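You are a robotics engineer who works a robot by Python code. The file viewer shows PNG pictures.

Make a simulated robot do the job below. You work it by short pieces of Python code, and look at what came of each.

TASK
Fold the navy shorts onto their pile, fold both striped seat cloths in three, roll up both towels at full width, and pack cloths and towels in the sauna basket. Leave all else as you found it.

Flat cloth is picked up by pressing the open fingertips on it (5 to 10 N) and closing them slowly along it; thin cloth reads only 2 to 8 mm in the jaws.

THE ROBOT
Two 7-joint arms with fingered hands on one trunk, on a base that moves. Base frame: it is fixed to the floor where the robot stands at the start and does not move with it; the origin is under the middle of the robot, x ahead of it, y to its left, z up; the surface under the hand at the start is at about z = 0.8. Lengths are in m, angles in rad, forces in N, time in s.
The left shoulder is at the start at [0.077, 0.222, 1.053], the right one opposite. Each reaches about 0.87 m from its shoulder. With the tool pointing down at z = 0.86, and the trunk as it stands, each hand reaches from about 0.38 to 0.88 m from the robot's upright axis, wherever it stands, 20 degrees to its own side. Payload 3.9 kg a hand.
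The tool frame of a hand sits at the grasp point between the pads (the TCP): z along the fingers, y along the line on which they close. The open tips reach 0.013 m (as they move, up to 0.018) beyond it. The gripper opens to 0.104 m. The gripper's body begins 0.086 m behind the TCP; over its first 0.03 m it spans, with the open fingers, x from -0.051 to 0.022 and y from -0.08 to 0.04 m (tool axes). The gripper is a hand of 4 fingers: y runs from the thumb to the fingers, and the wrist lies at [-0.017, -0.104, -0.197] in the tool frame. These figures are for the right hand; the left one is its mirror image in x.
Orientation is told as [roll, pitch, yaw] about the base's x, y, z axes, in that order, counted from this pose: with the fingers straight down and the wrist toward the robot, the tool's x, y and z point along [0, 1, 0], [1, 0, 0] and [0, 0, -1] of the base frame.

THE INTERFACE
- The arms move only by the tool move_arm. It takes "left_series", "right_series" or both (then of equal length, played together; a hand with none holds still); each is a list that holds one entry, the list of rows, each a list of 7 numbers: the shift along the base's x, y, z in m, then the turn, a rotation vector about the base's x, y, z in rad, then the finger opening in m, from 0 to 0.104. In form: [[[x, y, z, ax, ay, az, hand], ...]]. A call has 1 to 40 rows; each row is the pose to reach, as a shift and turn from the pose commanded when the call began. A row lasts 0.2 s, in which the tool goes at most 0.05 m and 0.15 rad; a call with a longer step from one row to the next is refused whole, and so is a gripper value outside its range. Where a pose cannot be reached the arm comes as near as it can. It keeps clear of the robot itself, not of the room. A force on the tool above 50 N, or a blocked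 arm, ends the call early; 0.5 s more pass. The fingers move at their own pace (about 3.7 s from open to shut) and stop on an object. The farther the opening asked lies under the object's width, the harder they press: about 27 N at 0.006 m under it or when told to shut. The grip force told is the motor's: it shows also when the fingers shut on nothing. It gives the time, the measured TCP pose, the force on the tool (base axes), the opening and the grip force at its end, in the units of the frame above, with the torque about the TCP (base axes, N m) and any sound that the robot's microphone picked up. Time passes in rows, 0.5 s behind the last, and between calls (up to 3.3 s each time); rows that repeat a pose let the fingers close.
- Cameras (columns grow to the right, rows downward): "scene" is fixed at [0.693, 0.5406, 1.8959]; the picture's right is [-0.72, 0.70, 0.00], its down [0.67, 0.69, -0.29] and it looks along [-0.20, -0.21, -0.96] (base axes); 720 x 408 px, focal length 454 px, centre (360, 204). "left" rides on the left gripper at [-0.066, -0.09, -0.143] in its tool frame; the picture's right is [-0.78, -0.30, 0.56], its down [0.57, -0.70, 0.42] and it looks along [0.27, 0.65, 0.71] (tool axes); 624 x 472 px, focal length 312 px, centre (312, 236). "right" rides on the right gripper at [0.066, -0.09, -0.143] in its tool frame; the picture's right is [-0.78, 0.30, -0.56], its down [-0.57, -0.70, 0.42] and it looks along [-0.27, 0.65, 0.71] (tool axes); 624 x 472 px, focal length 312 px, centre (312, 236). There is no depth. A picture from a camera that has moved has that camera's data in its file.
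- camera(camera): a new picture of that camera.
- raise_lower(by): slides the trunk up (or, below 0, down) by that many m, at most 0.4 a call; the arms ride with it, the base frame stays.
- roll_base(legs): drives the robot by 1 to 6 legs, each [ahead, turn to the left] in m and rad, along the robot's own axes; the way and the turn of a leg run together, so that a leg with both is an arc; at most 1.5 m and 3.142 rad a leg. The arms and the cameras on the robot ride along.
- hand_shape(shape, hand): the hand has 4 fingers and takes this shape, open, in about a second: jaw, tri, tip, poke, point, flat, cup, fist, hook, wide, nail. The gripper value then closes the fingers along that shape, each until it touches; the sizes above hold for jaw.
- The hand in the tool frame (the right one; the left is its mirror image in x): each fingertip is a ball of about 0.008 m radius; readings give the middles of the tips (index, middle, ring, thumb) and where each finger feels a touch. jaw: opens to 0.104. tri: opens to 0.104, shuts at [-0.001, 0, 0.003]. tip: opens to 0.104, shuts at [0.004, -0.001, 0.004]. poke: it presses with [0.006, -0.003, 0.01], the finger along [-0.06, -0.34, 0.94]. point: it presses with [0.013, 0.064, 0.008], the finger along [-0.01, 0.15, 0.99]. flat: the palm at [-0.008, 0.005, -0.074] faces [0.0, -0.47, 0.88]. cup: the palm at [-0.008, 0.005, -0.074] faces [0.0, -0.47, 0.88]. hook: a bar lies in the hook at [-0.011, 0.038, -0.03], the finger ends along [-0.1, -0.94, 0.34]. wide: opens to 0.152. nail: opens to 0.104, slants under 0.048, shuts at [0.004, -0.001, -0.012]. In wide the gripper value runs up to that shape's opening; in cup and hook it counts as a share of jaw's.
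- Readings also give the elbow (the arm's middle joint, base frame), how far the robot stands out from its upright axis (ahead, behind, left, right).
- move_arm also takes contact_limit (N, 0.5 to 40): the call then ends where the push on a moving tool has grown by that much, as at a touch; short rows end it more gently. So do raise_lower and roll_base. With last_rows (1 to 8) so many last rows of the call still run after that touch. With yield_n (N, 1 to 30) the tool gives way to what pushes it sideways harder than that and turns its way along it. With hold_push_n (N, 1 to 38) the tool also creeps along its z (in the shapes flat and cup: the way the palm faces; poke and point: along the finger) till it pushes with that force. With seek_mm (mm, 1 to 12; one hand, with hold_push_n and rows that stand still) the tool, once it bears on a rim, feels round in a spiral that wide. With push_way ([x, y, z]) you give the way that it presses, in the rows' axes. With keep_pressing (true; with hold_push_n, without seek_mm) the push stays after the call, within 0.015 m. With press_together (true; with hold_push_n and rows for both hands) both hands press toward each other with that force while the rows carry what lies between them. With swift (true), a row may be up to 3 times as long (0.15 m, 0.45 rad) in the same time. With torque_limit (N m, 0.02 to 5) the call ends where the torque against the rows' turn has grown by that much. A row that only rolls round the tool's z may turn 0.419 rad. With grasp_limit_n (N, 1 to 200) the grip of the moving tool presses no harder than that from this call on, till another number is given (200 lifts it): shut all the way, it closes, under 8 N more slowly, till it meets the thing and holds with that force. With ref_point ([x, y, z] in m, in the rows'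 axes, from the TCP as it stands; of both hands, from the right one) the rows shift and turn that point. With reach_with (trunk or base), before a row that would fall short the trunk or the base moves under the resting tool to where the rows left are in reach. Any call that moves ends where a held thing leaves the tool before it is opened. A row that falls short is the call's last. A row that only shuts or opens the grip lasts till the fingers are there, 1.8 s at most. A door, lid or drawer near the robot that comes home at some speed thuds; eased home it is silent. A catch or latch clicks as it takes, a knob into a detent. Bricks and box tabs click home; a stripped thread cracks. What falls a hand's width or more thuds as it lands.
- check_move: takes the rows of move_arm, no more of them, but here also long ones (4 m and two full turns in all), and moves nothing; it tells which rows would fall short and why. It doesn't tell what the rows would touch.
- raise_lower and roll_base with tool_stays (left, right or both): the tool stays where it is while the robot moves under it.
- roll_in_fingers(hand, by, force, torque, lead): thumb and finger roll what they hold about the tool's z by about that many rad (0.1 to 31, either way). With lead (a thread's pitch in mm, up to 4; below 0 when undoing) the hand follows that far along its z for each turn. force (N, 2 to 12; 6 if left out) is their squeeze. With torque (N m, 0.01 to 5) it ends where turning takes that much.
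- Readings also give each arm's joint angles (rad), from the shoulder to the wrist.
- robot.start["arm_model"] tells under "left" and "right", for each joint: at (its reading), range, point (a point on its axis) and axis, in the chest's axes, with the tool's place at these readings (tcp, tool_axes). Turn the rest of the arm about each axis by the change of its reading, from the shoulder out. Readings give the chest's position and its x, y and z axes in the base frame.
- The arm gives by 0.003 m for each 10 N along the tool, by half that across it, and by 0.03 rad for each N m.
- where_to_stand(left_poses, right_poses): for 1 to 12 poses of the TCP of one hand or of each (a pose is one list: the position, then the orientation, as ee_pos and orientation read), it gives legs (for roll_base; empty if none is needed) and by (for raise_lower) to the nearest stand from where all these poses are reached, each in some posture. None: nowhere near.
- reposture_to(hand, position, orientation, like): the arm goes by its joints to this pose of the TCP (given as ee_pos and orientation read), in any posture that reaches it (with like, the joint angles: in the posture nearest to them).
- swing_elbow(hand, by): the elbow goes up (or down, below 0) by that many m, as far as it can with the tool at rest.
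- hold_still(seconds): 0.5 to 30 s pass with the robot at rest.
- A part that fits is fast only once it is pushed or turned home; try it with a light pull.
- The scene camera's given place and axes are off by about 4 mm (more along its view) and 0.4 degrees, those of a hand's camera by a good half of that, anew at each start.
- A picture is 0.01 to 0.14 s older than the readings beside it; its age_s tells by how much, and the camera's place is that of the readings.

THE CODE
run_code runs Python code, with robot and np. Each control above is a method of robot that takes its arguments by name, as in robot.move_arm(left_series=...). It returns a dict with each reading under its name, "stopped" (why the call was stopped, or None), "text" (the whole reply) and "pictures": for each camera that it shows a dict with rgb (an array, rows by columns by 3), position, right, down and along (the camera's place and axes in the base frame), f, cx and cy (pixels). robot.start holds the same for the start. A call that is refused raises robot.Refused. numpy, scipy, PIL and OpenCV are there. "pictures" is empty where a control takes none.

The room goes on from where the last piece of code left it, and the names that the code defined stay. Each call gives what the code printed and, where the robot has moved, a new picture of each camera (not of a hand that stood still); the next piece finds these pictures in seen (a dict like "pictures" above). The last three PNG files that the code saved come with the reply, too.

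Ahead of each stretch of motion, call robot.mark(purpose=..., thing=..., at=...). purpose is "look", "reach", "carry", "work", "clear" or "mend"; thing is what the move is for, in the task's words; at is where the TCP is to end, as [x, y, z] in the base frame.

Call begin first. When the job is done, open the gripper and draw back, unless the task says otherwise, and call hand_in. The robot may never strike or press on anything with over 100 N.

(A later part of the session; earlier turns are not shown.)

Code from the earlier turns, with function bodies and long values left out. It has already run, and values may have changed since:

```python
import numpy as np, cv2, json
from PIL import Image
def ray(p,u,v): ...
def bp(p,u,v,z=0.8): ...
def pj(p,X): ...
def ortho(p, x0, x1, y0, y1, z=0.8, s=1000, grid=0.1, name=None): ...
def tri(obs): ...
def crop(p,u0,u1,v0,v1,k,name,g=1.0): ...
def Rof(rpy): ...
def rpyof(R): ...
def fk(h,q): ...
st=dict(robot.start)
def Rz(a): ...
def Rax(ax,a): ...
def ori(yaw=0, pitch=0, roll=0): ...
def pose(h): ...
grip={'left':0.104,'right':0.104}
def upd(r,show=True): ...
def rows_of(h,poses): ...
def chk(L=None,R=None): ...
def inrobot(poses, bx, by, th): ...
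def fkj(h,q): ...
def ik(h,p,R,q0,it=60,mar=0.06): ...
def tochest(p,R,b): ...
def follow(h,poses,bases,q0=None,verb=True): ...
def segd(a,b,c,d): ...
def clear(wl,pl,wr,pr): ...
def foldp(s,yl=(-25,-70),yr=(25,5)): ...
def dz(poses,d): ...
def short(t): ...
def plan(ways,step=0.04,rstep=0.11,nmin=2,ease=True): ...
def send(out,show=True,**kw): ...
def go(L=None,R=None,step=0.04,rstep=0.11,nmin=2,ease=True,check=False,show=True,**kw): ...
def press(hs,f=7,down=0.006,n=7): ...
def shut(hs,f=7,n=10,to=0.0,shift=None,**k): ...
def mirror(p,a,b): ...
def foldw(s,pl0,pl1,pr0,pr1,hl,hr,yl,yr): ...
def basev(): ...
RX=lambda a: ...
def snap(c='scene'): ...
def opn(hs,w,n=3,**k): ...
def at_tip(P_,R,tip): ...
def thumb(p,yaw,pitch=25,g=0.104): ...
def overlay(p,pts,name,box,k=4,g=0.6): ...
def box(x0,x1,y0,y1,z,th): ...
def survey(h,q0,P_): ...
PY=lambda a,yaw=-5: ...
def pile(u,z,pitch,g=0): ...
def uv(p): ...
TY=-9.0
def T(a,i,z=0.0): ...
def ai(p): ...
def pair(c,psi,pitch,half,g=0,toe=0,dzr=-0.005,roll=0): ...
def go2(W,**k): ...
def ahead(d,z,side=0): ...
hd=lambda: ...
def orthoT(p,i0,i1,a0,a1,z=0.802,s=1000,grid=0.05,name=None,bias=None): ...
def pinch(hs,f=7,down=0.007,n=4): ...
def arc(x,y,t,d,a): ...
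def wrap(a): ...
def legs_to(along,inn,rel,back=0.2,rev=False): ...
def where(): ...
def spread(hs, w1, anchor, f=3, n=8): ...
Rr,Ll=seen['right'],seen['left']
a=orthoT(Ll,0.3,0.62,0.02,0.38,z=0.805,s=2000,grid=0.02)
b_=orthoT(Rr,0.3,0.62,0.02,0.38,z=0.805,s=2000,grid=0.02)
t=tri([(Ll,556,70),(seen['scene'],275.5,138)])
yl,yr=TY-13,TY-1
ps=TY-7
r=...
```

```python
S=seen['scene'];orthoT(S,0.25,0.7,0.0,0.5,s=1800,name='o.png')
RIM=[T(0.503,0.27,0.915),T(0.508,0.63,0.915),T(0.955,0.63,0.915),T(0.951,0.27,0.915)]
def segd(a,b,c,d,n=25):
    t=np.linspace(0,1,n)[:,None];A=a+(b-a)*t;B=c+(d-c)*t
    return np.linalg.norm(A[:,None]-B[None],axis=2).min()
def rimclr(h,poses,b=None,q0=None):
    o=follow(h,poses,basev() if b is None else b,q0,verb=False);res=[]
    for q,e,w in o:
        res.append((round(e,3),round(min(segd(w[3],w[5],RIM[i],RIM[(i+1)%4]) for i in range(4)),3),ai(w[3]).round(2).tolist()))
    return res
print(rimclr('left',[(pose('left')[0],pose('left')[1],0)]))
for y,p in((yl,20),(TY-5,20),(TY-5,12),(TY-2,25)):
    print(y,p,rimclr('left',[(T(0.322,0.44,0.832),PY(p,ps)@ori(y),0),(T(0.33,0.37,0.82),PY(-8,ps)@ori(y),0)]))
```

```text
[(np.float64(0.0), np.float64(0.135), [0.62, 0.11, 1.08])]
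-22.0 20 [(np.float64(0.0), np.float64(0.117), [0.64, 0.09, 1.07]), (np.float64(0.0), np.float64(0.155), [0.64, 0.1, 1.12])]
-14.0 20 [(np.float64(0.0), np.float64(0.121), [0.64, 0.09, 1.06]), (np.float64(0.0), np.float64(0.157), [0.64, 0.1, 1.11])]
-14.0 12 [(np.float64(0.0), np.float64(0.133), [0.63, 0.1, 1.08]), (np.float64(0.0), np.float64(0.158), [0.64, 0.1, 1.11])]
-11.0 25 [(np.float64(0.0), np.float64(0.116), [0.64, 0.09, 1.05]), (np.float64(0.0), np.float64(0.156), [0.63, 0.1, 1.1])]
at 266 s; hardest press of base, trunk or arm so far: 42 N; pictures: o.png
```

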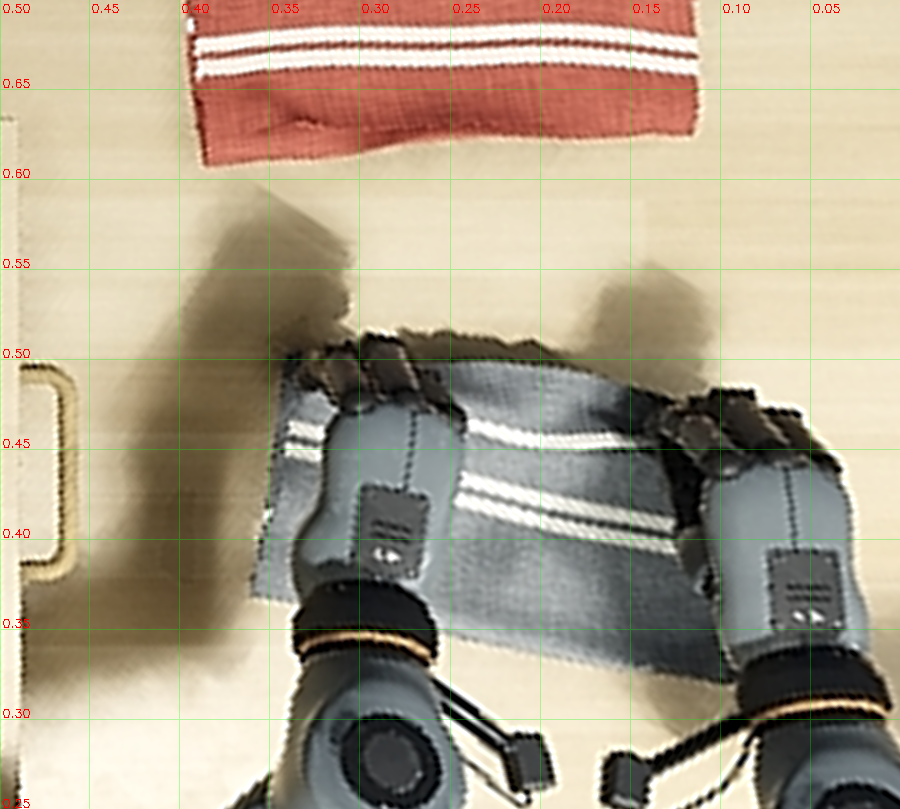

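```python
ps=TY-10
def fing(a,i,z,yaw,pitch,w):
    R=PY(pitch,ps)@ori(yaw);return (at_tip(T(a,i,z),R,[0,w/2+0.008,0.004]),R,w)
r=go(L=[(T(0.319,0.452,0.852),PY(18,ps)@ori(yl),0),(T(0.322,0.432,0.833),PY(16,ps)@ori(yl),0)],
     R=[(T(0.146,0.435,0.842),PY(20,ps)@ori(yr),0),(T(0.149,0.418,0.828),PY(20,ps)@ori(yr),0)],step=0.012,check=True)
if r and not r['stopped']:
    robot.mark(purpose='clear',thing='grey striped seat cloth',at=list(T(0.33,0.35,0.9)))
    r=go(L=[fing(0.321,0.446,0.829,yl,6,0.02),fing(0.321,0.446,0.826,yl,-6,0.035)],R=[fing(0.148,0.432,0.825,yr,8,0.02),fing(0.148,0.432,0.822,yr,-6,0.035)],step=0.006,rstep=0.05,check=True)
    r=go(L=[fing(0.323,0.432,0.819,yl,-12,0.04),fing(0.333,0.375,0.818,yl,-12,0.04),fing(0.335,0.36,0.89,yl,-5,0.04)],
         R=[fing(0.149,0.418,0.814,yr,-12,0.04),fing(0.152,0.355,0.813,yr,-12,0.04),fing(0.12,0.34,0.89,yr,-5,0.04)],step=0.018,check=True)
    S=snap();orthoT(S,0.25,0.7,0.0,0.5,s=1800,name='o.png');
```

```text
t 267.5 stopped: None base [-0.1567, 0.2326, -0.188] chest z 1.1068
  left [0.4762, 0.25, 0.8329] [  1. -16. -22.] F [-0.2, -0.7, -0.6] w 0.0034 g 26.9
  right [0.4362, 0.0824, 0.8279] [ -3. -20. -10.] F [0.6, 0.1, 0.0] w 0.0055 g 27.0
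t 270.1 stopped: None base [-0.1568, 0.2326, -0.188] chest z 1.1077
  left [0.4676, 0.2565, 0.8321] [ -0.   6. -22.] F [0.0, 0.0, 0.3] w 0.0353 g 0.1
  right [0.4262, 0.0831, 0.8281] [  1.   6. -10.] F [-0.1, 0.1, 0.0] w 0.0336 g 0.0
t 272.7 stopped: None base [-0.1568, 0.2326, -0.188] chest z 1.1065
  left [0.3822, 0.2858, 0.8969] [ -0.   5. -22.] F [-0.1, -0.1, 0.2] w 0.0403 g 0.1
  right [0.3263, 0.0702, 0.8974] [  1.   5. -10.] F [0.7, 0.5, 0.0] w 0.0389 g 0.0
at 273 s; hardest press of base, trunk or arm so far: 42 N; pictures: scene, right, left, o.png
```

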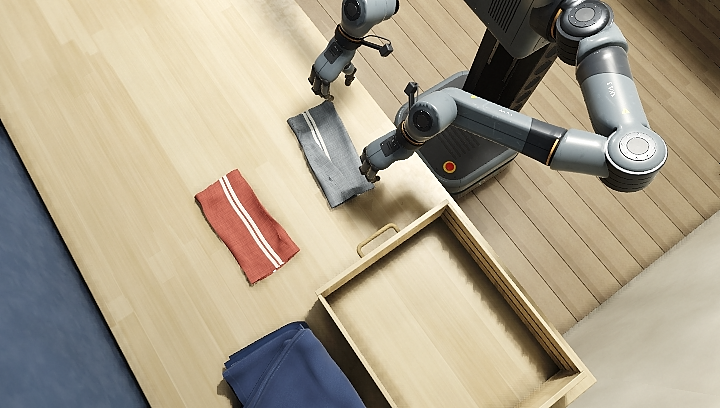

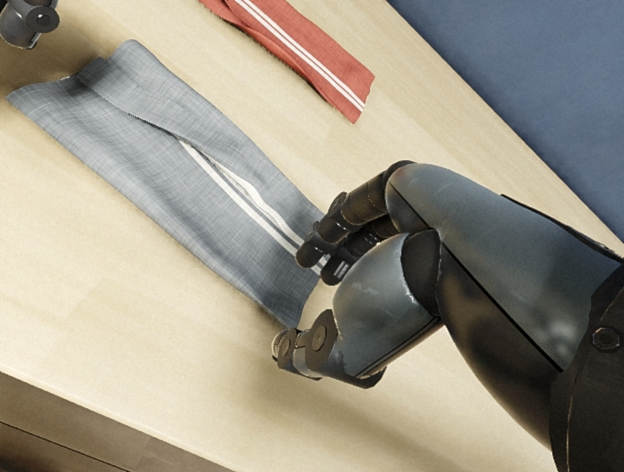

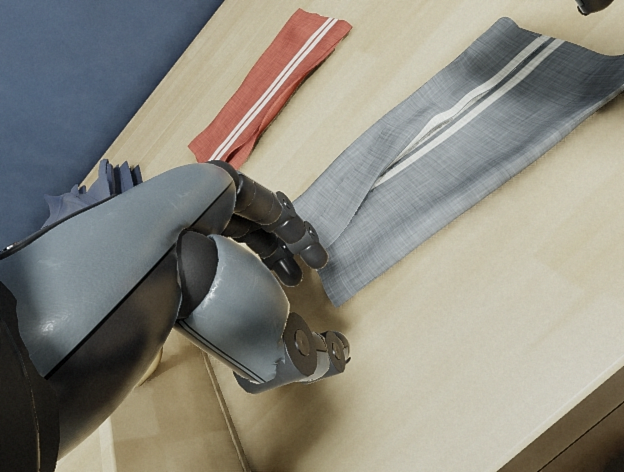

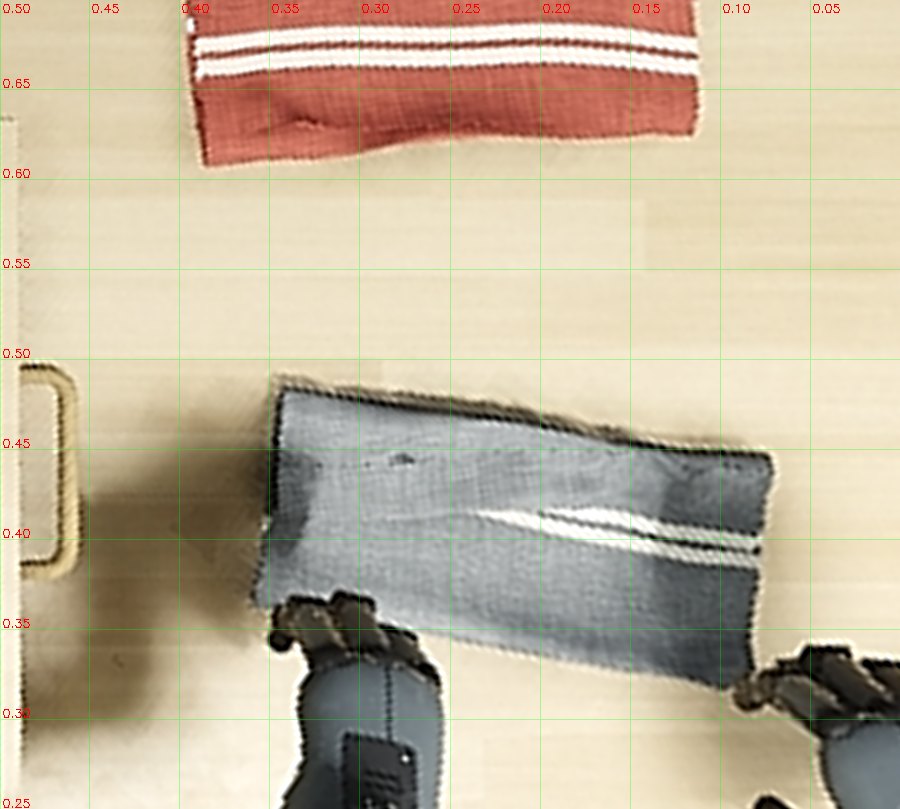

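```python
Rr,Ll=seen['right'],seen['left']
a=orthoT(Ll,0.3,0.53,0.03,0.39,z=0.808,s=3300,grid=0.02);b_=orthoT(Rr,0.3,0.53,0.03,0.39,z=0.808,s=3300,grid=0.02)
def enh(im): return np.clip((im.astype(float)-130)*1.8+130,0,255).astype(np.uint8)
Image.fromarray(np.vstack([enh(a),enh(b_)])).save('a.png')
crop(seen['scene'],275,385,90,215,8,'b.png',1.0)
```

```text
at 273 s; hardest press of base, trunk or arm so far: 42 N; pictures: a.png, b.png
```

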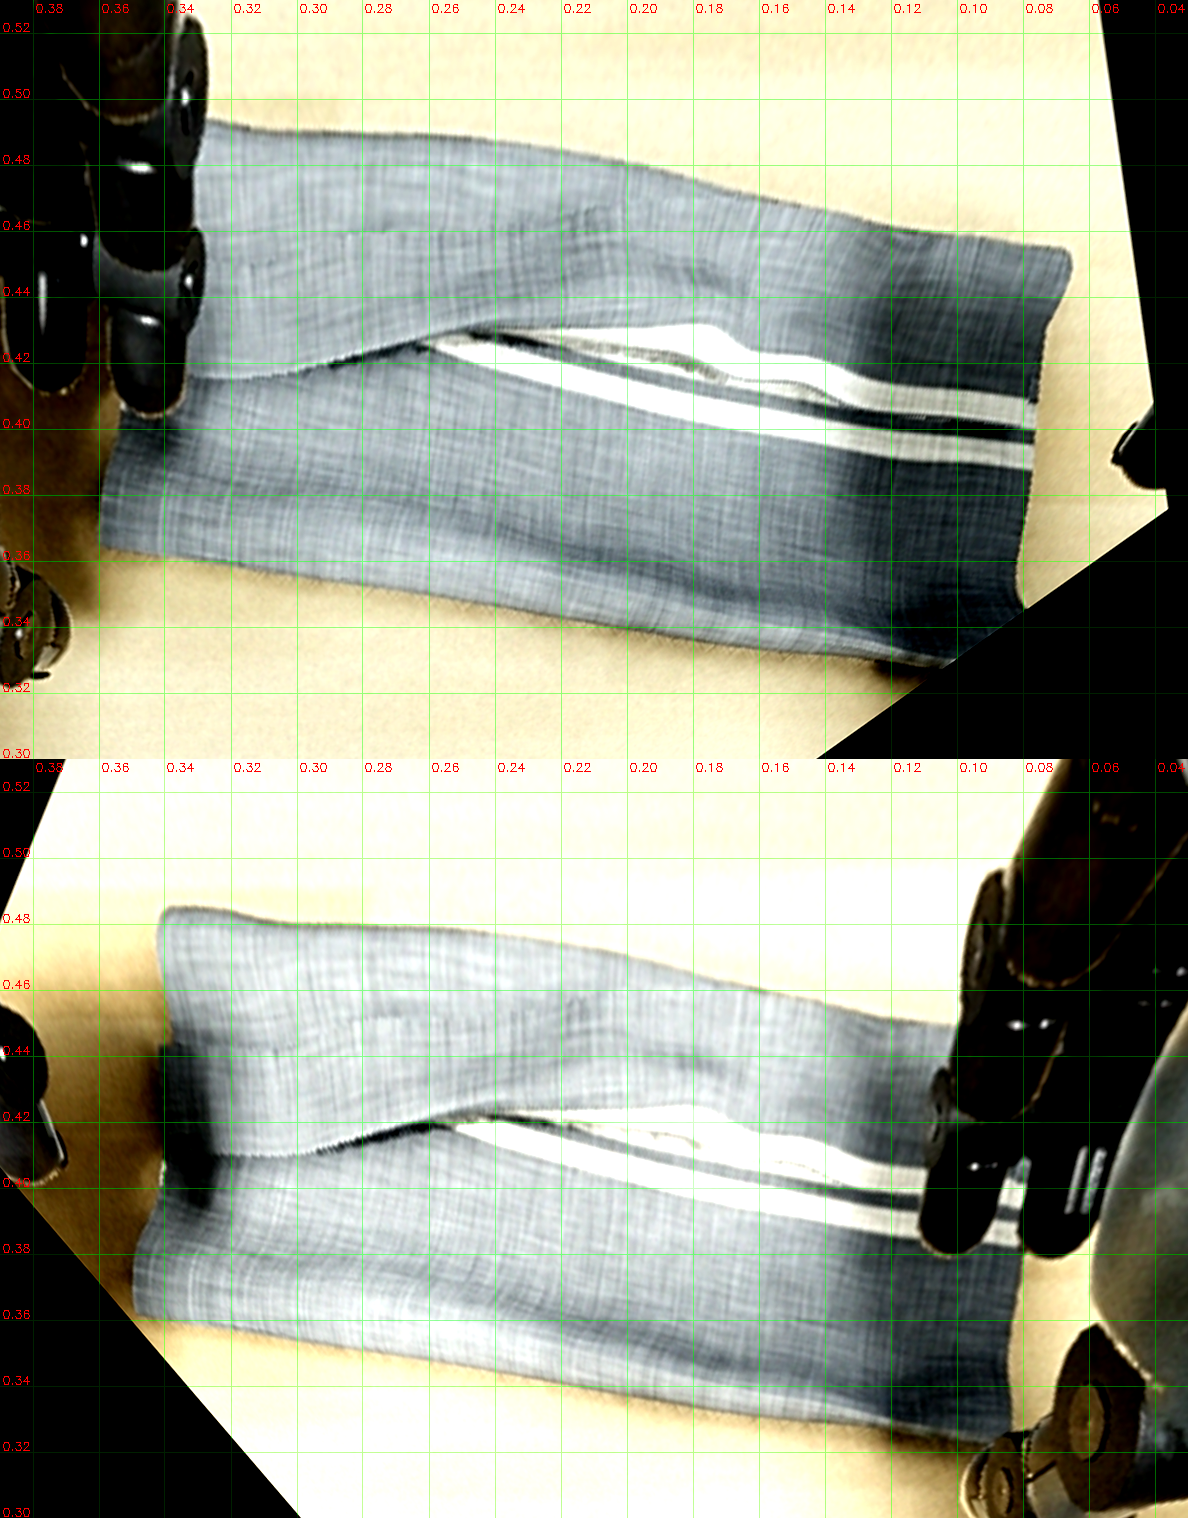

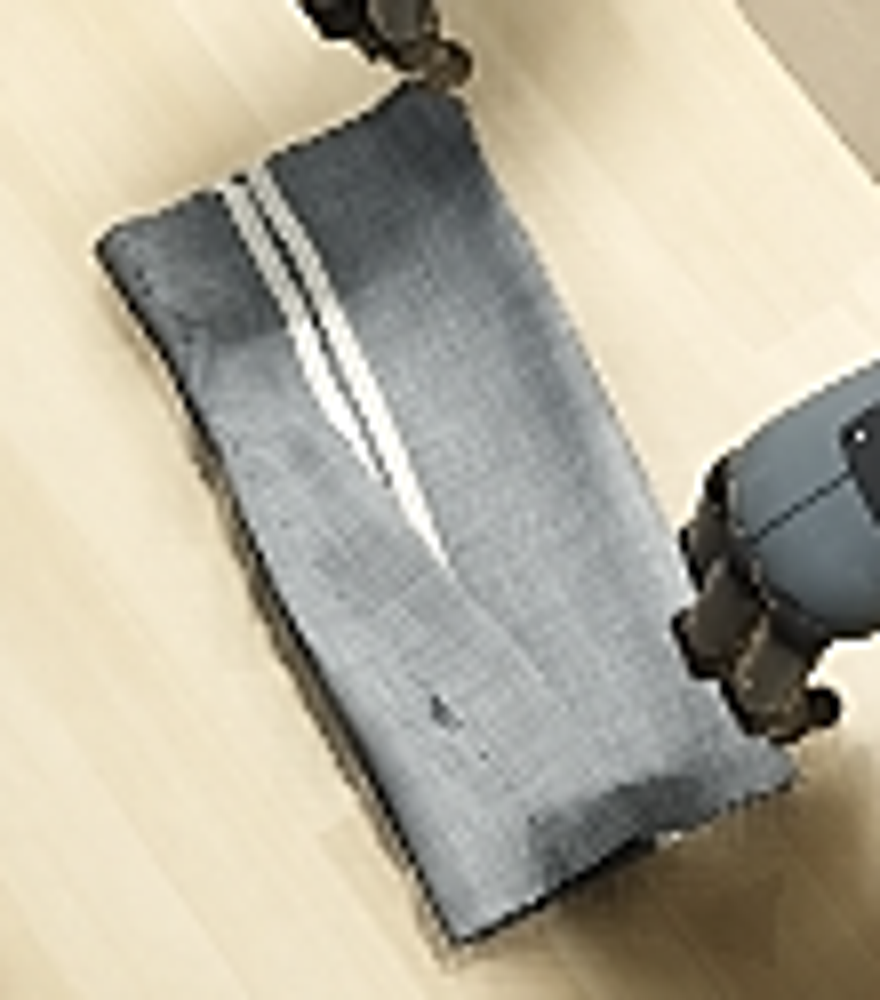

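```python
robot.mark(purpose='mend',thing='grey striped seat cloth',at=list(T(0.305,0.462,0.82)))
r=go(L=[(T(0.31,0.45,0.86),ori(TY-8,0),0.02),(T(0.305,0.462,0.83),ori(TY-8,0),0.02)],
     R=[(T(0.0,0.37,0.94),ori(TY-5),0.04),(T(-0.12,0.4,0.97),ori(TY-8),0.05)],step=0.04,check=True)
if r:
    press(['left'],f=4,down=0.005,n=7)
    spread(['left'],0.085,'fingers',f=4)
```

```text
t 275.4 stopped: None base [-0.1568, 0.2326, -0.188] chest z 1.108
  left [0.504, 0.229, 0.8308] [ -0.   0. -17.] F [0.1, 0.2, 0.1] w 0.0193 g 0.2
  right [0.3764, -0.1807, 0.9691] [ -0.   0. -17.] F [0.3, 0.2, -0.3] w 0.0483 g 0.1
t 277.0 stopped: None base [-0.1567, 0.2326, -0.188] chest z 1.108
  left [0.5042, 0.2284, 0.8202] [ -0.  -0. -17.] F [-0.7, -0.4, 3.9] w 0.0197 g 0.0
  right [0.3759, -0.181, 0.9692] [  0.   0. -17.] F [0.4, 0.0, -0.4] w 0.0483 g 0.1
t 279.5 stopped: None base [-0.1568, 0.2326, -0.188] chest z 1.108
  left [0.4727, 0.2382, 0.8177] [ -0.  -0. -17.] F [-1.3, 0.3, 4.8] w 0.089 g 0.0
  right [0.376, -0.1808, 0.9694] [  0.   0. -17.] F [0.4, -0.3, -0.3] w 0.0483 g 0.1
at 280 s; hardest press of base, trunk or arm so far: 42 N; pictures: scene, right, left
```

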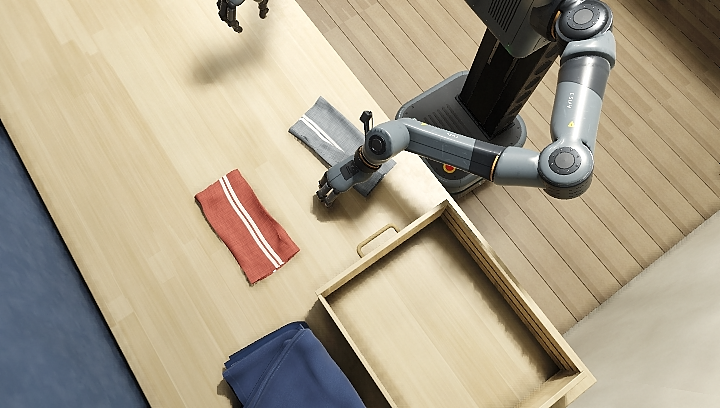

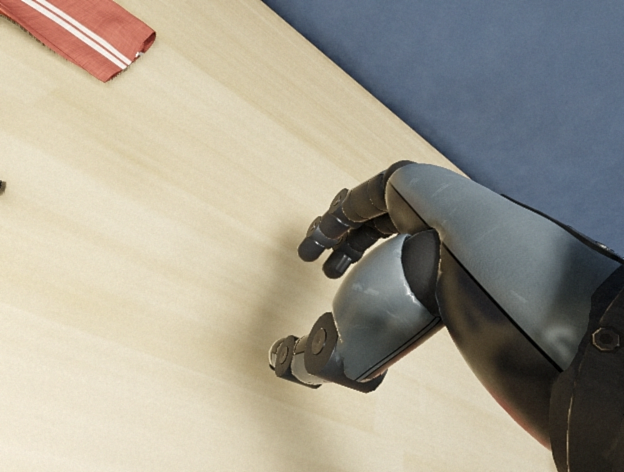

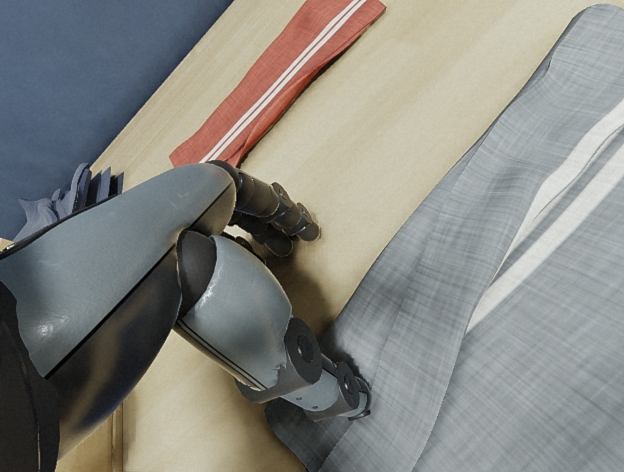

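```python
Ll=seen['left']
a=orthoT(Ll,0.28,0.5,0.03,0.39,z=0.809,s=3600,grid=0.02)
Image.fromarray(enh(a)).save('a.png')
for u,v in[(352,418),(378,300),(400,262),(450,185),(500,115),(550,55)]:print('edge',ai(bp(Ll,u,v,0.809)))
for u,v in[(275,410),(335,320),(400,232),(470,150),(540,65)]:print('fold',ai(bp(Ll,u,v,0.809)))
for u,v in[(415,470),(447,400),(468,330),(520,225),(560,160)]:print('crease',ai(bp(Ll,u,v,0.809)))
crop(Ll,250,624,0,472,3,'b.png',1.3)
```

```text
edge [0.325 0.371 0.809]
edge [0.282 0.409 0.809]
edge [0.26  0.418 0.809]
edge [0.212 0.434 0.809]
edge [0.165 0.448 0.809]
edge [0.124 0.456 0.809]
fold [0.365 0.398 0.809]
fold [0.308 0.416 0.809]
fold [0.249 0.432 0.809]
fold [0.19  0.443 0.809]
fold [0.131 0.455 0.809]
crease [0.31  0.342 0.809]
crease [0.283 0.355 0.809]
crease [0.257 0.371 0.809]
crease [0.208 0.393 0.809]
crease [0.173 0.405 0.809]
at 280 s; hardest press of base, trunk or arm so far: 42 N; pictures: a.png, b.png
```

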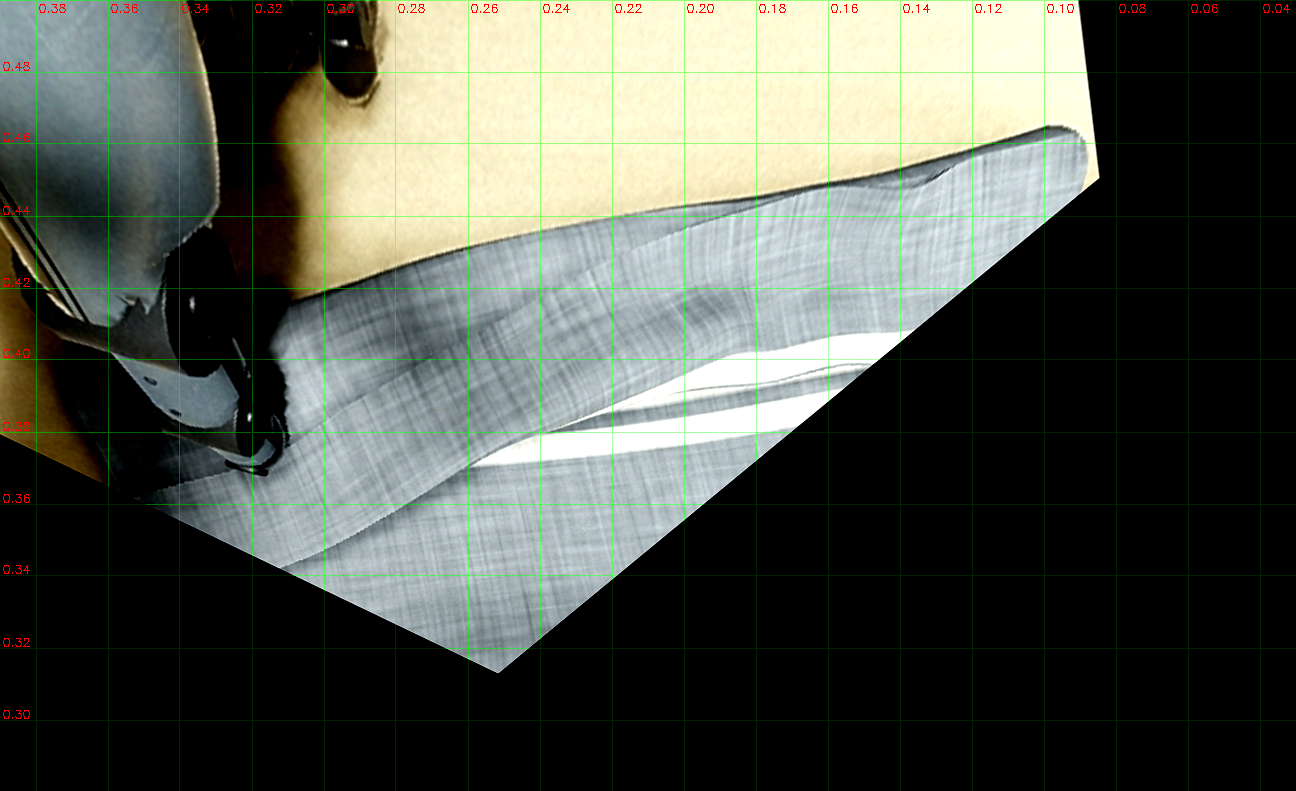

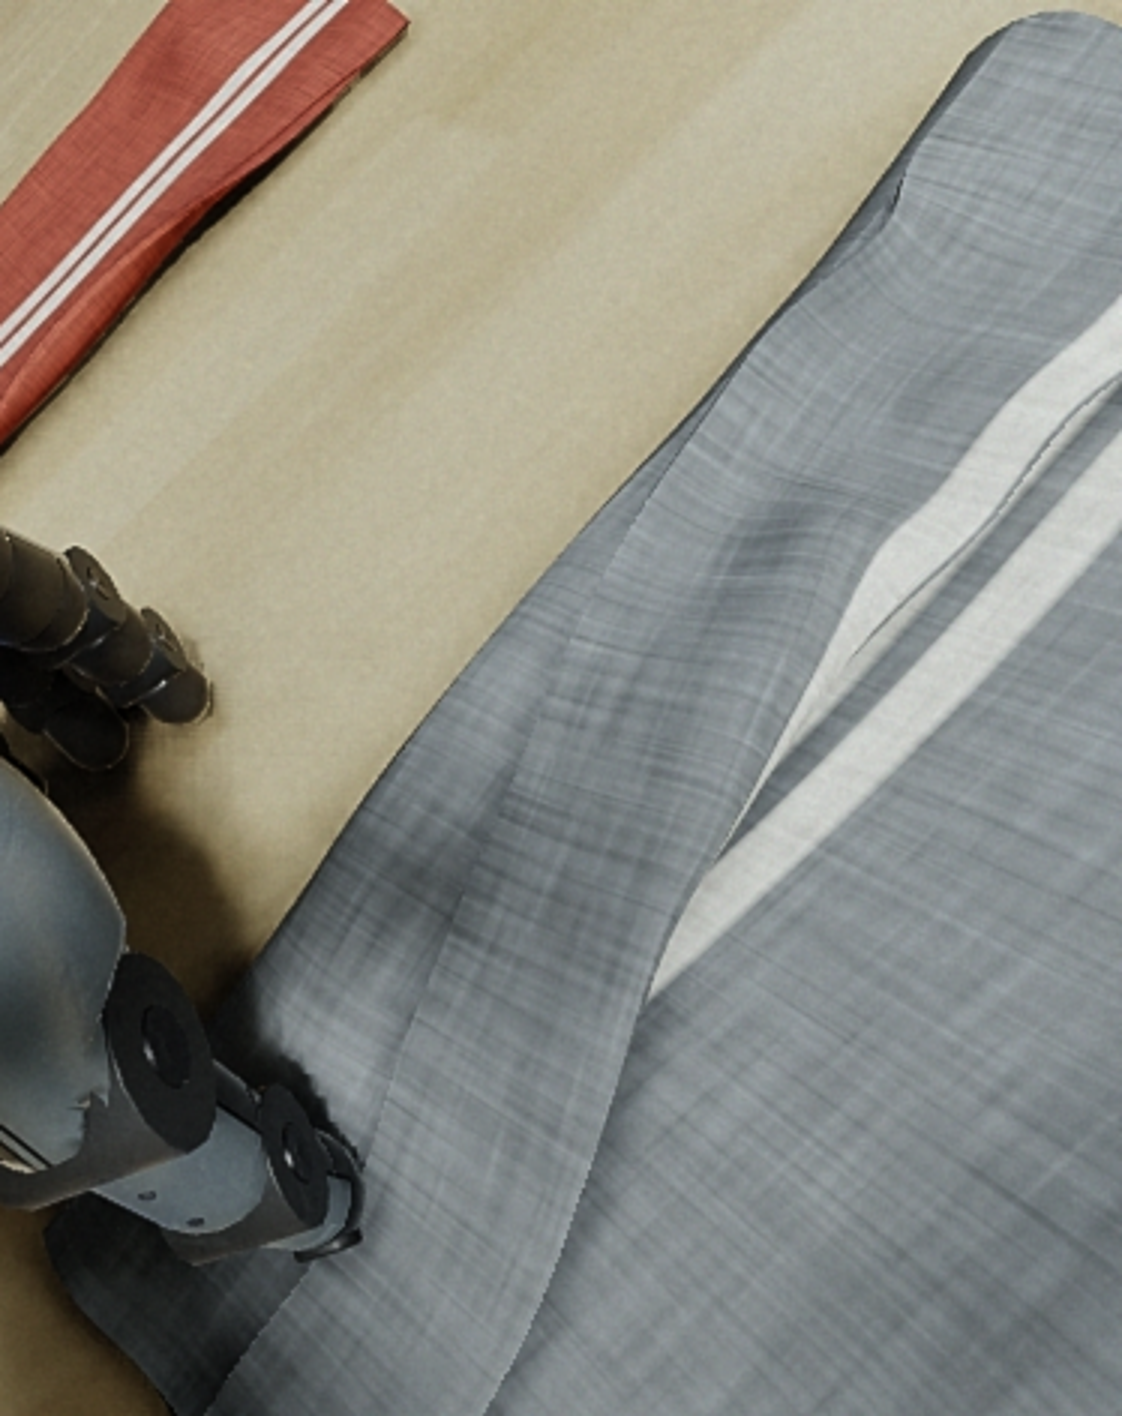

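```python
robot.mark(purpose='mend',thing='grey striped seat cloth',at=list(T(0.327,0.376,0.82)))
pl=pose('left')[0]
r=go(L=[(pl+[0,0,0.02],None,0.085),(T(0.322,0.39,0.843),ori(TY+10,-1.5),0.014),(T(0.327,0.376,0.838),ori(TY+18,-1.5),0.014)],step=0.008,rstep=0.05,check=True)
if r:
    r=go(L=[(T(0.327,0.376,0.828),ori(TY+18,-1.5),0.014)],step=0.008)
    press(['left'],f=4,down=0.004,n=6)
    im0=snap('left');crop(im0,200,520,180,472,3,'a.png',1.2)
    spread(['left'],0.085,'fingers',f=4)
```

```text
t 283.1 stopped: None base [-0.1567, 0.2326, -0.188] chest z 1.1083
  left [0.423, 0.2651, 0.8364] [0. 2. 9.] F [-0.1, -0.1, 0.3] w 0.0134 g 0.1
  right [0.3765, -0.1808, 0.9689] [  0.   0. -17.] F [0.1, 0.4, -0.3] w 0.0483 g 0.1
t 283.9 stopped: None base [-0.1568, 0.2326, -0.188] chest z 1.1083
  left [0.4225, 0.264, 0.8276] [0. 2. 9.] F [-0.3, -0.2, 0.1] w 0.0139 g 0.2
  right [0.3767, -0.1809, 0.9693] [  0.   0. -17.] F [0.3, 0.3, -0.5] w 0.0483 g 0.0
t 285.5 stopped: None base [-0.1568, 0.2326, -0.188] chest z 1.1083
  left [0.4227, 0.2641, 0.8208] [-0.  1.  9.] F [0.1, 0.1, 4.8] w 0.0128 g 0.1
  right [0.3762, -0.1809, 0.9694] [  0.   0. -17.] F [0.2, 0.4, -0.5] w 0.0483 g 0.1
t 288.0 stopped: None base [-0.1567, 0.2326, -0.188] chest z 1.1083
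  left [0.3876, 0.2583, 0.8205] [0. 1. 9.] F [0.5, -0.5, 4.1] w 0.0895 g 0.0
  right [0.3762, -0.181, 0.9695] [  0.   0. -17.] F [0.6, 0.4, -0.5] w 0.0483 g 0.1
at 288 s; hardest press of base, trunk or arm so far: 42 N; pictures: scene, left, a.png
```

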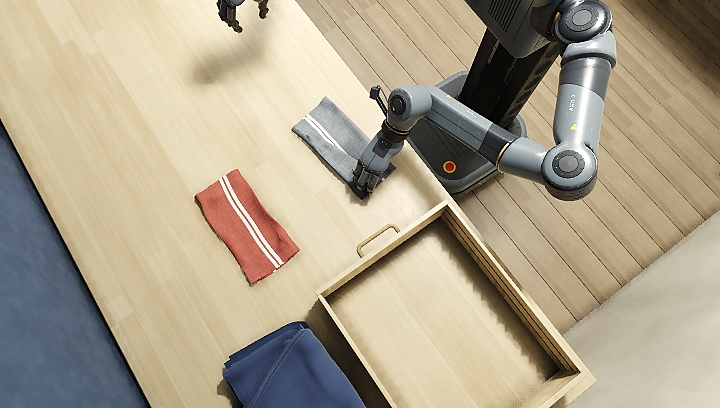

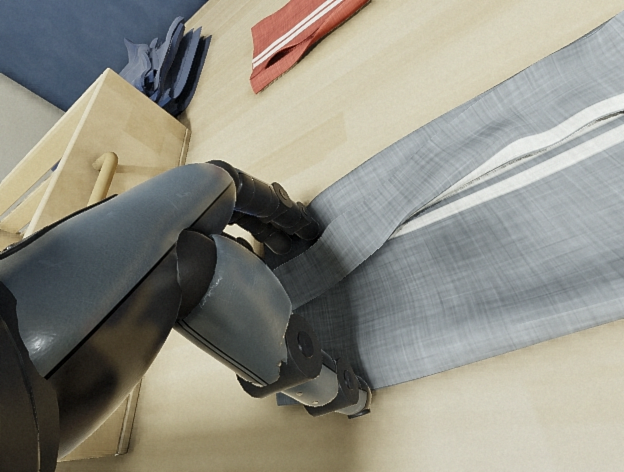

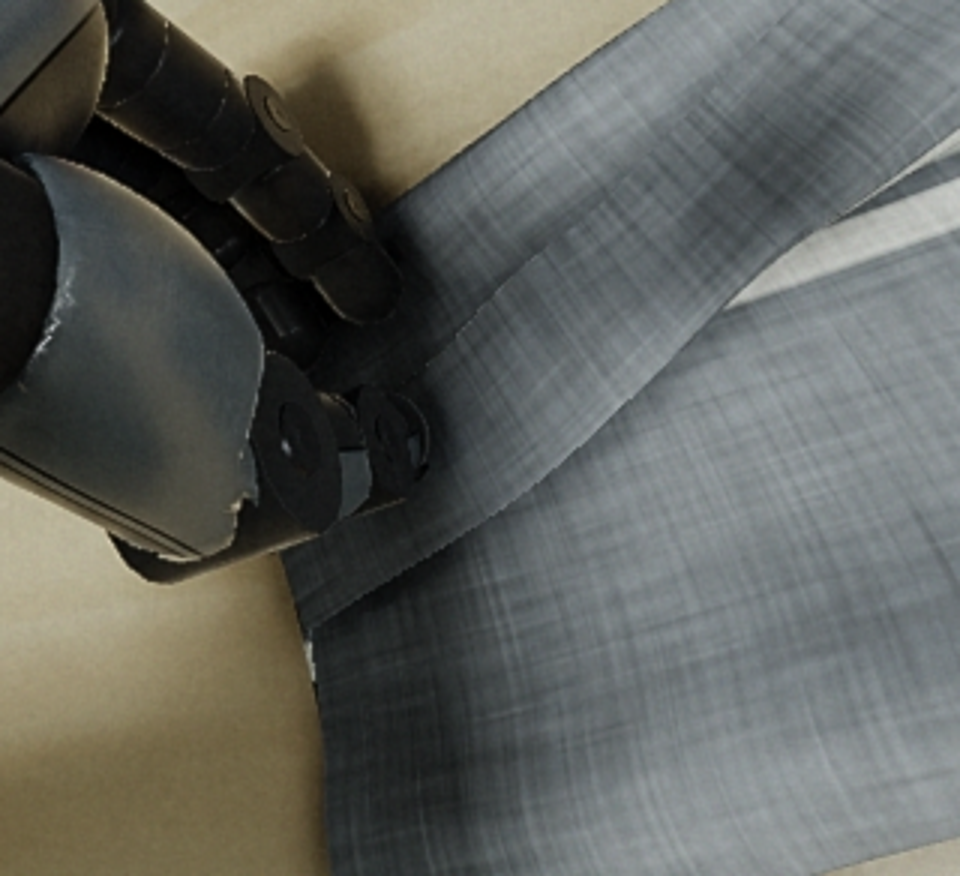

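```python
p0,Rc=pose('left');Fp=p0+Rc@np.array([0,0.085/2+0.008,0.004]);yw=TY+18
def fpose(pitch,w):
    R=ori(yw,pitch);return (at_tip(Fp,R,[0,w/2+0.008,0.004]),R,w)
seq=[fpose(-3,0.085)]+[fpose(-3-6*s,0.085-0.071*s) for s in np.linspace(0,1,8)[1:]]+[fpose(-9,0.014),fpose(-4,0.014),fpose(1.5,0.014),fpose(1.5,0.014)]
r=send({'left':seq},hold_push_n=5);print(st['left_moment'],st['left_fingertips'])
im0=snap('left');crop(im0,200,520,180,472,3,'a.png',1.0)
p0,Rc=pose('left');Fp=p0+Rc@np.array([0,0.014/2+0.008,0.004])
seq=[fpose(1.5-0.7*s,0.014+0.071*s) for s in np.linspace(0,1,10)[1:]];seq+=[seq[-1]]*2
r=send({'left':seq},hold_push_n=5);print(st['left_moment'])
```

```text
t 290.9 stopped: None base [-0.1568, 0.2326, -0.188] chest z 1.1083
  left [0.422, 0.2641, 0.818] [ 0. -1.  9.] F [0.4, 0.2, 2.3] w 0.0115 g 4.5
  right [0.3768, -0.1809, 0.9693] [  0.   0. -17.] F [0.3, 0.2, -0.3] w 0.0483 g 0.1
[0.03, 0.01, -0.02] [[-0.0065, 0.008, 0.0014], [0.0113, 0.0111, 0.0026], [0.0296, 0.0097, 0.001], [-0.0012, -0.004, 0.0002]]
t 294.0 stopped: None base [-0.1567, 0.2326, -0.188] chest z 1.1084
  left [0.3873, 0.2582, 0.8187] [-0. -1.  9.] F [-0.5, -0.6, 3.8] w 0.0869 g 21.5
  right [0.3764, -0.1809, 0.9696] [  0.   0. -17.] F [0.3, 0.3, -0.5] w 0.0483 g 0.1
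[0.07, 0.03, 0.01]
at 294 s; hardest press of base, trunk or arm so far: 42 N; pictures: scene, left, a.png
```

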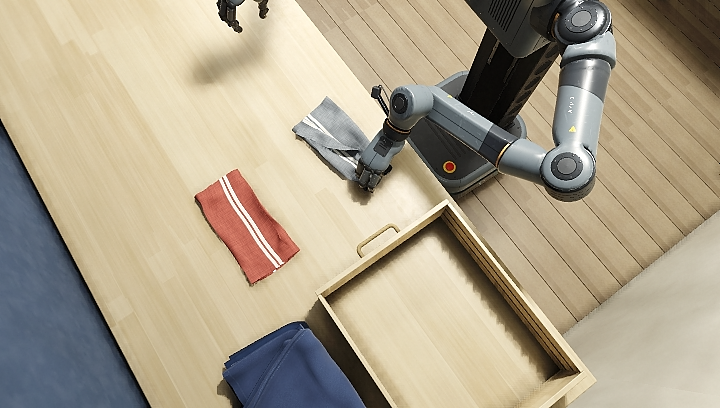

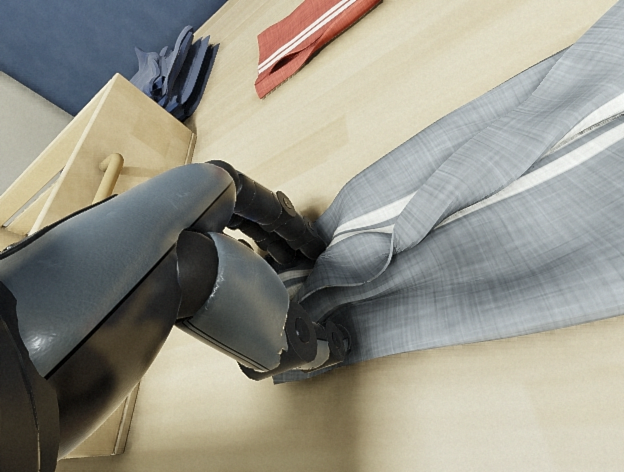

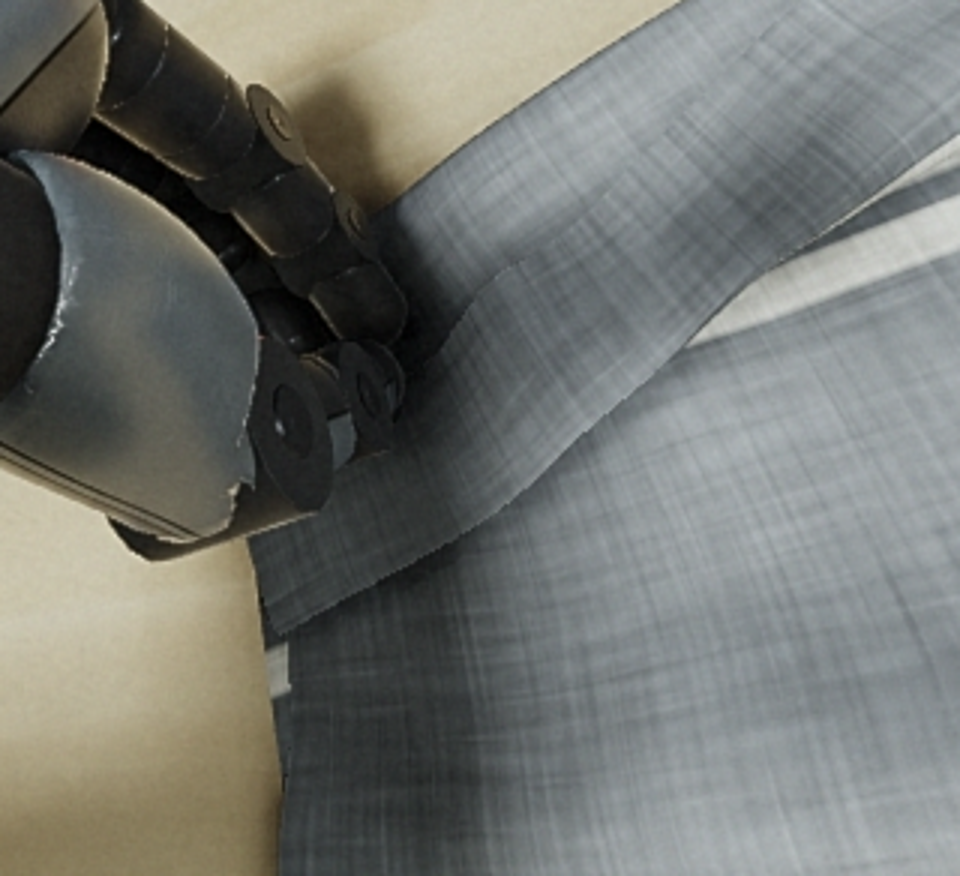

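```python
print(st['text'])
Ll=seen['left'];a=orthoT(Ll,0.26,0.5,0.05,0.41,z=0.81,s=3300,grid=0.02);Image.fromarray(enh(a)).save('a.png')
```

```text
time_s: 294.0
left_ee_pos: [0.3873, 0.2582, 0.8187]
left_orientation: [-0.002, -0.017, 0.154]
left_force: [-0.5, -0.6, 3.8]
left_mean force: [0.21, -0.22, 1.49]
left_moment: [0.07, 0.03, 0.01]
left_gripper_width: 0.0869
left_grip_force: 21.5
left_shape: jaw
left_fingertips: [[-0.0117, 0.044, 0.0057], [0.0108, 0.052, 0.0042], [0.0338, 0.0478, 0.0007], [0.0002, -0.0394, 0.005]]
left_joint angles: [1.14, 1.112, -1.499, 2.232, 0.579, -1.436, 1.899]
left_elbow: [0.2101, 0.5941, 1.0891]
right_ee_pos: [0.3764, -0.1809, 0.9696]
right_orientation: [0.0, 0.001, -0.288]
right_force: [0.3, 0.3, -0.5]
right_mean force: [0.37, 0.34, -0.49]
right_moment: [-0.05, 0.01, -0.02]
right_gripper_width: 0.0483
right_grip_force: 0.1
right_shape: jaw
right_fingertips: [[0.0102, 0.031, 0.0042], [-0.011, 0.0338, 0.0039], [-0.0314, 0.0329, 0.0006], [-0.0004, -0.0329, 0.003]]
right_joint angles: [1.499, 1.623, -1.525, 2.094, 1.189, -0.972, 1.079]
right_elbow: [-0.0608, -0.2781, 1.202]
left joints allow a turn about the tool's z of: [1.222, -1.222]
trunk travel left (down, up): [-0.561, 0.379]
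robot x, y, heading: [-0.1567, 0.2326, -0.188]
stands out: [0.67, 0.24, 0.5, 0.56]
chest position: [-0.1564, 0.2295, 1.1084]
chest axes: [[0.9818, -0.1897, 0.0002], [0.1897, 0.9818, 0.0002], [-0.0003, -0.0001, 1.0]]
hardest press of base, trunk or arm so far: 42 N
stops so far: 1
at 294 s; hardest press of base, trunk or arm so far: 42 N; pictures: a.png
```

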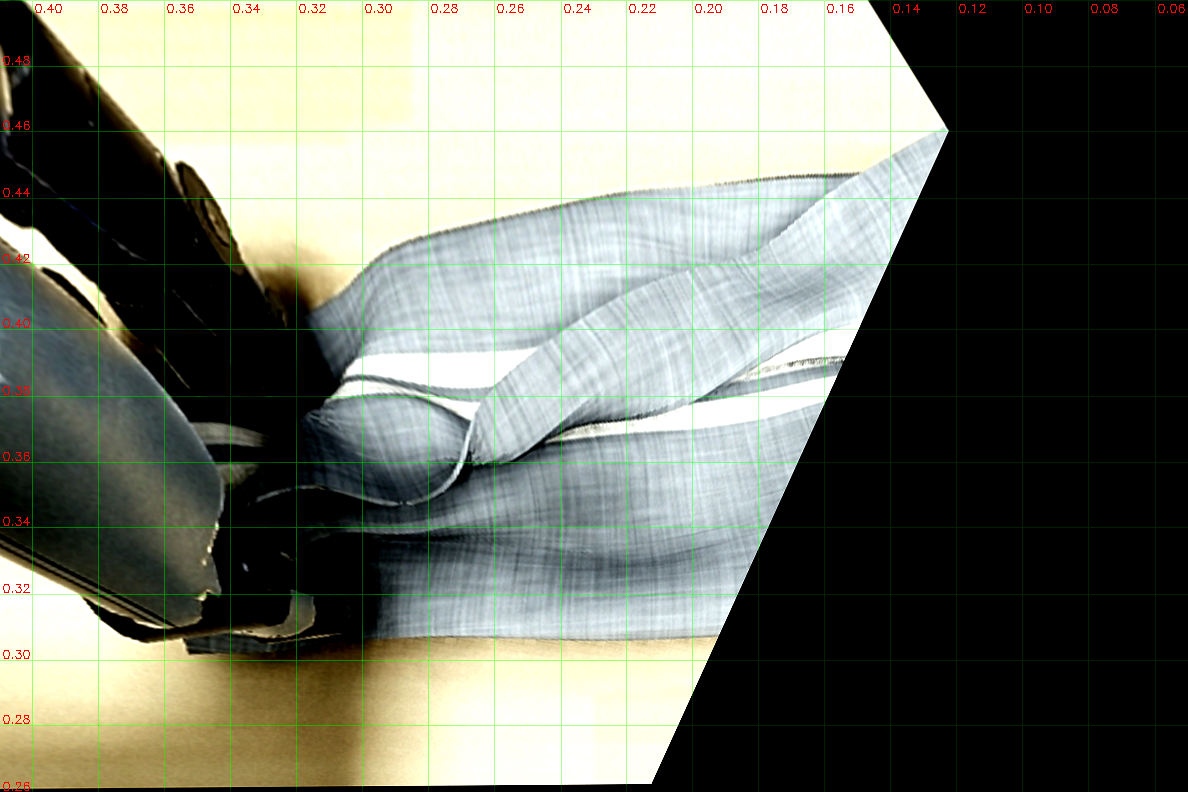

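```python
r=robot.camera(camera='left');print(r['text'][:900]);Ll=r['pictures']['left']
```

```text
taken
at 295 s; hardest press of base, trunk or arm so far: 42 N; pictures: none, as the robot has not moved
```

```python
print({k:v for k,v in r.items() if k not in('pictures',)})
crop(Ll,150,624,100,472,3,'a.png',0.8)
```

```text
{'stopped': None, 'text': 'taken', 'taken': ''}
at 295 s; hardest press of base, trunk or arm so far: 42 N; pictures: a.png
```

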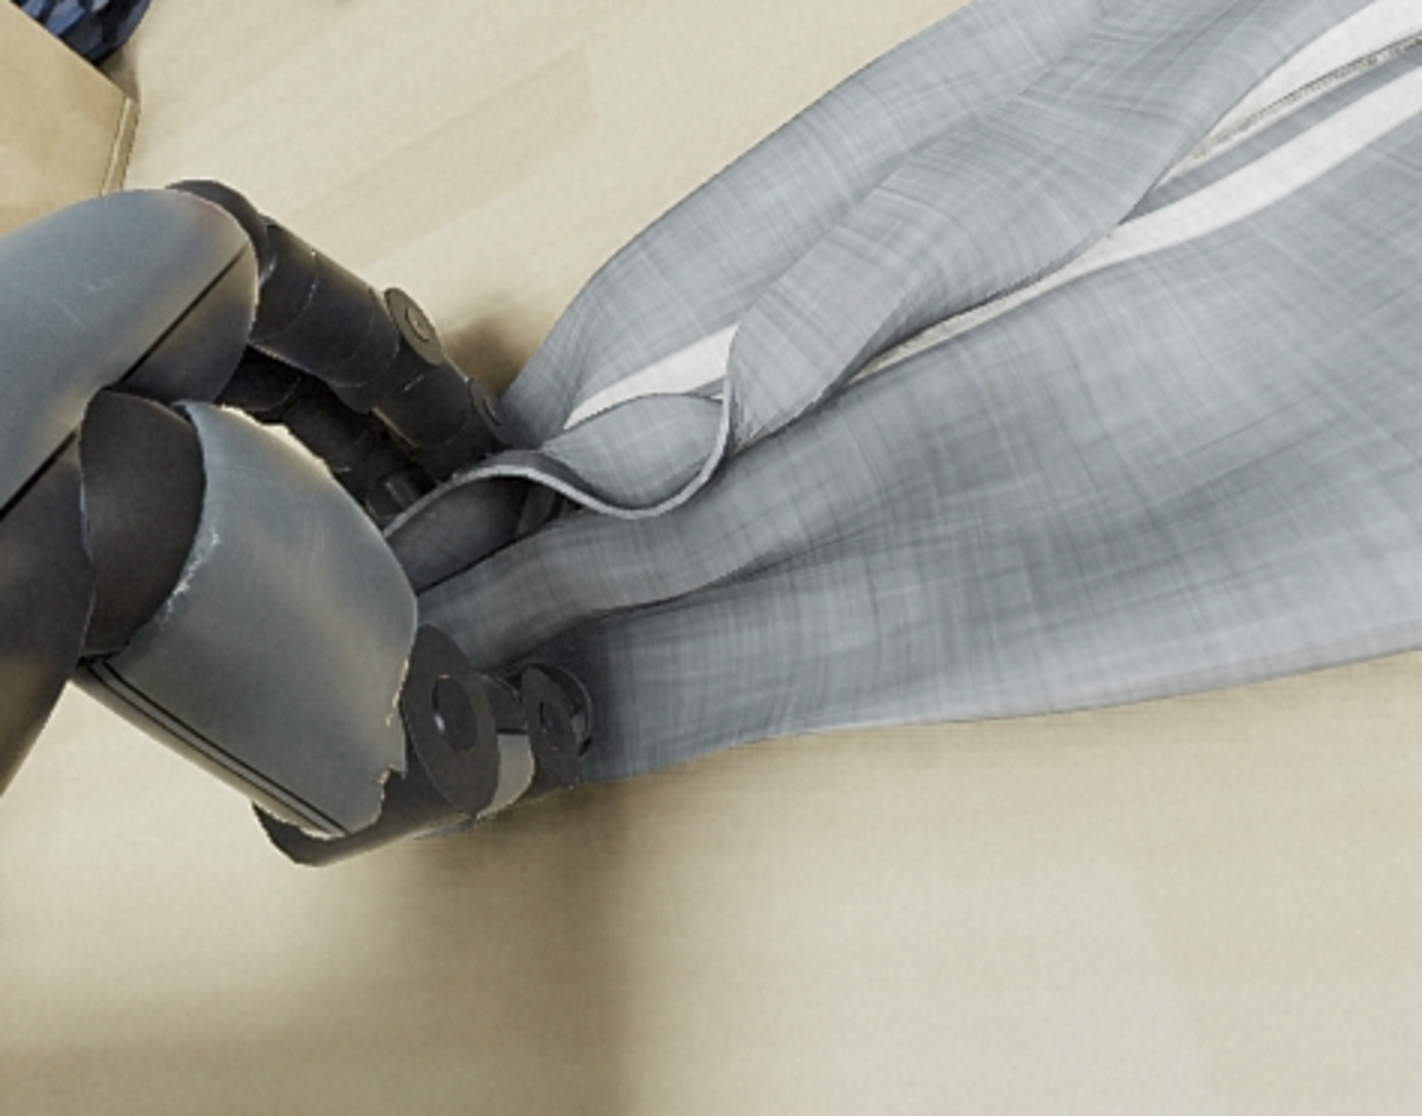

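```python
robot.mark(purpose='mend',thing='grey striped seat cloth',at=list(T(0.3,0.35,0.86)))
rows=[[0,0,0,0,0,0,0.088],[0,0,0.004,0,0,0,0.092],[0,0,0.015,0,0,0,0.098],[0,0,0.04,0,0,0,0.104]]
r=upd(robot.move_arm(left_series=[rows]));grip['left']=0.104
Ll=snap('left');a=orthoT(Ll,0.26,0.5,0.05,0.41,z=0.81,s=3300,grid=0.02);Image.fromarray(enh(a)).save('a.png')
```

```text
t 297.3 stopped: None base [-0.1567, 0.2326, -0.188] chest z 1.1083
  left [0.3869, 0.2587, 0.8565] [-0. -1.  9.] F [-0.1, -0.3, 0.0] w 0.101 g 0.1
  right [0.3768, -0.1809, 0.9692] [  0.   0. -17.] F [0.5, 0.1, -0.7] w 0.0483 g 0.1
at 297 s; hardest press of base, trunk or arm so far: 42 N; pictures: scene, left, a.png
```

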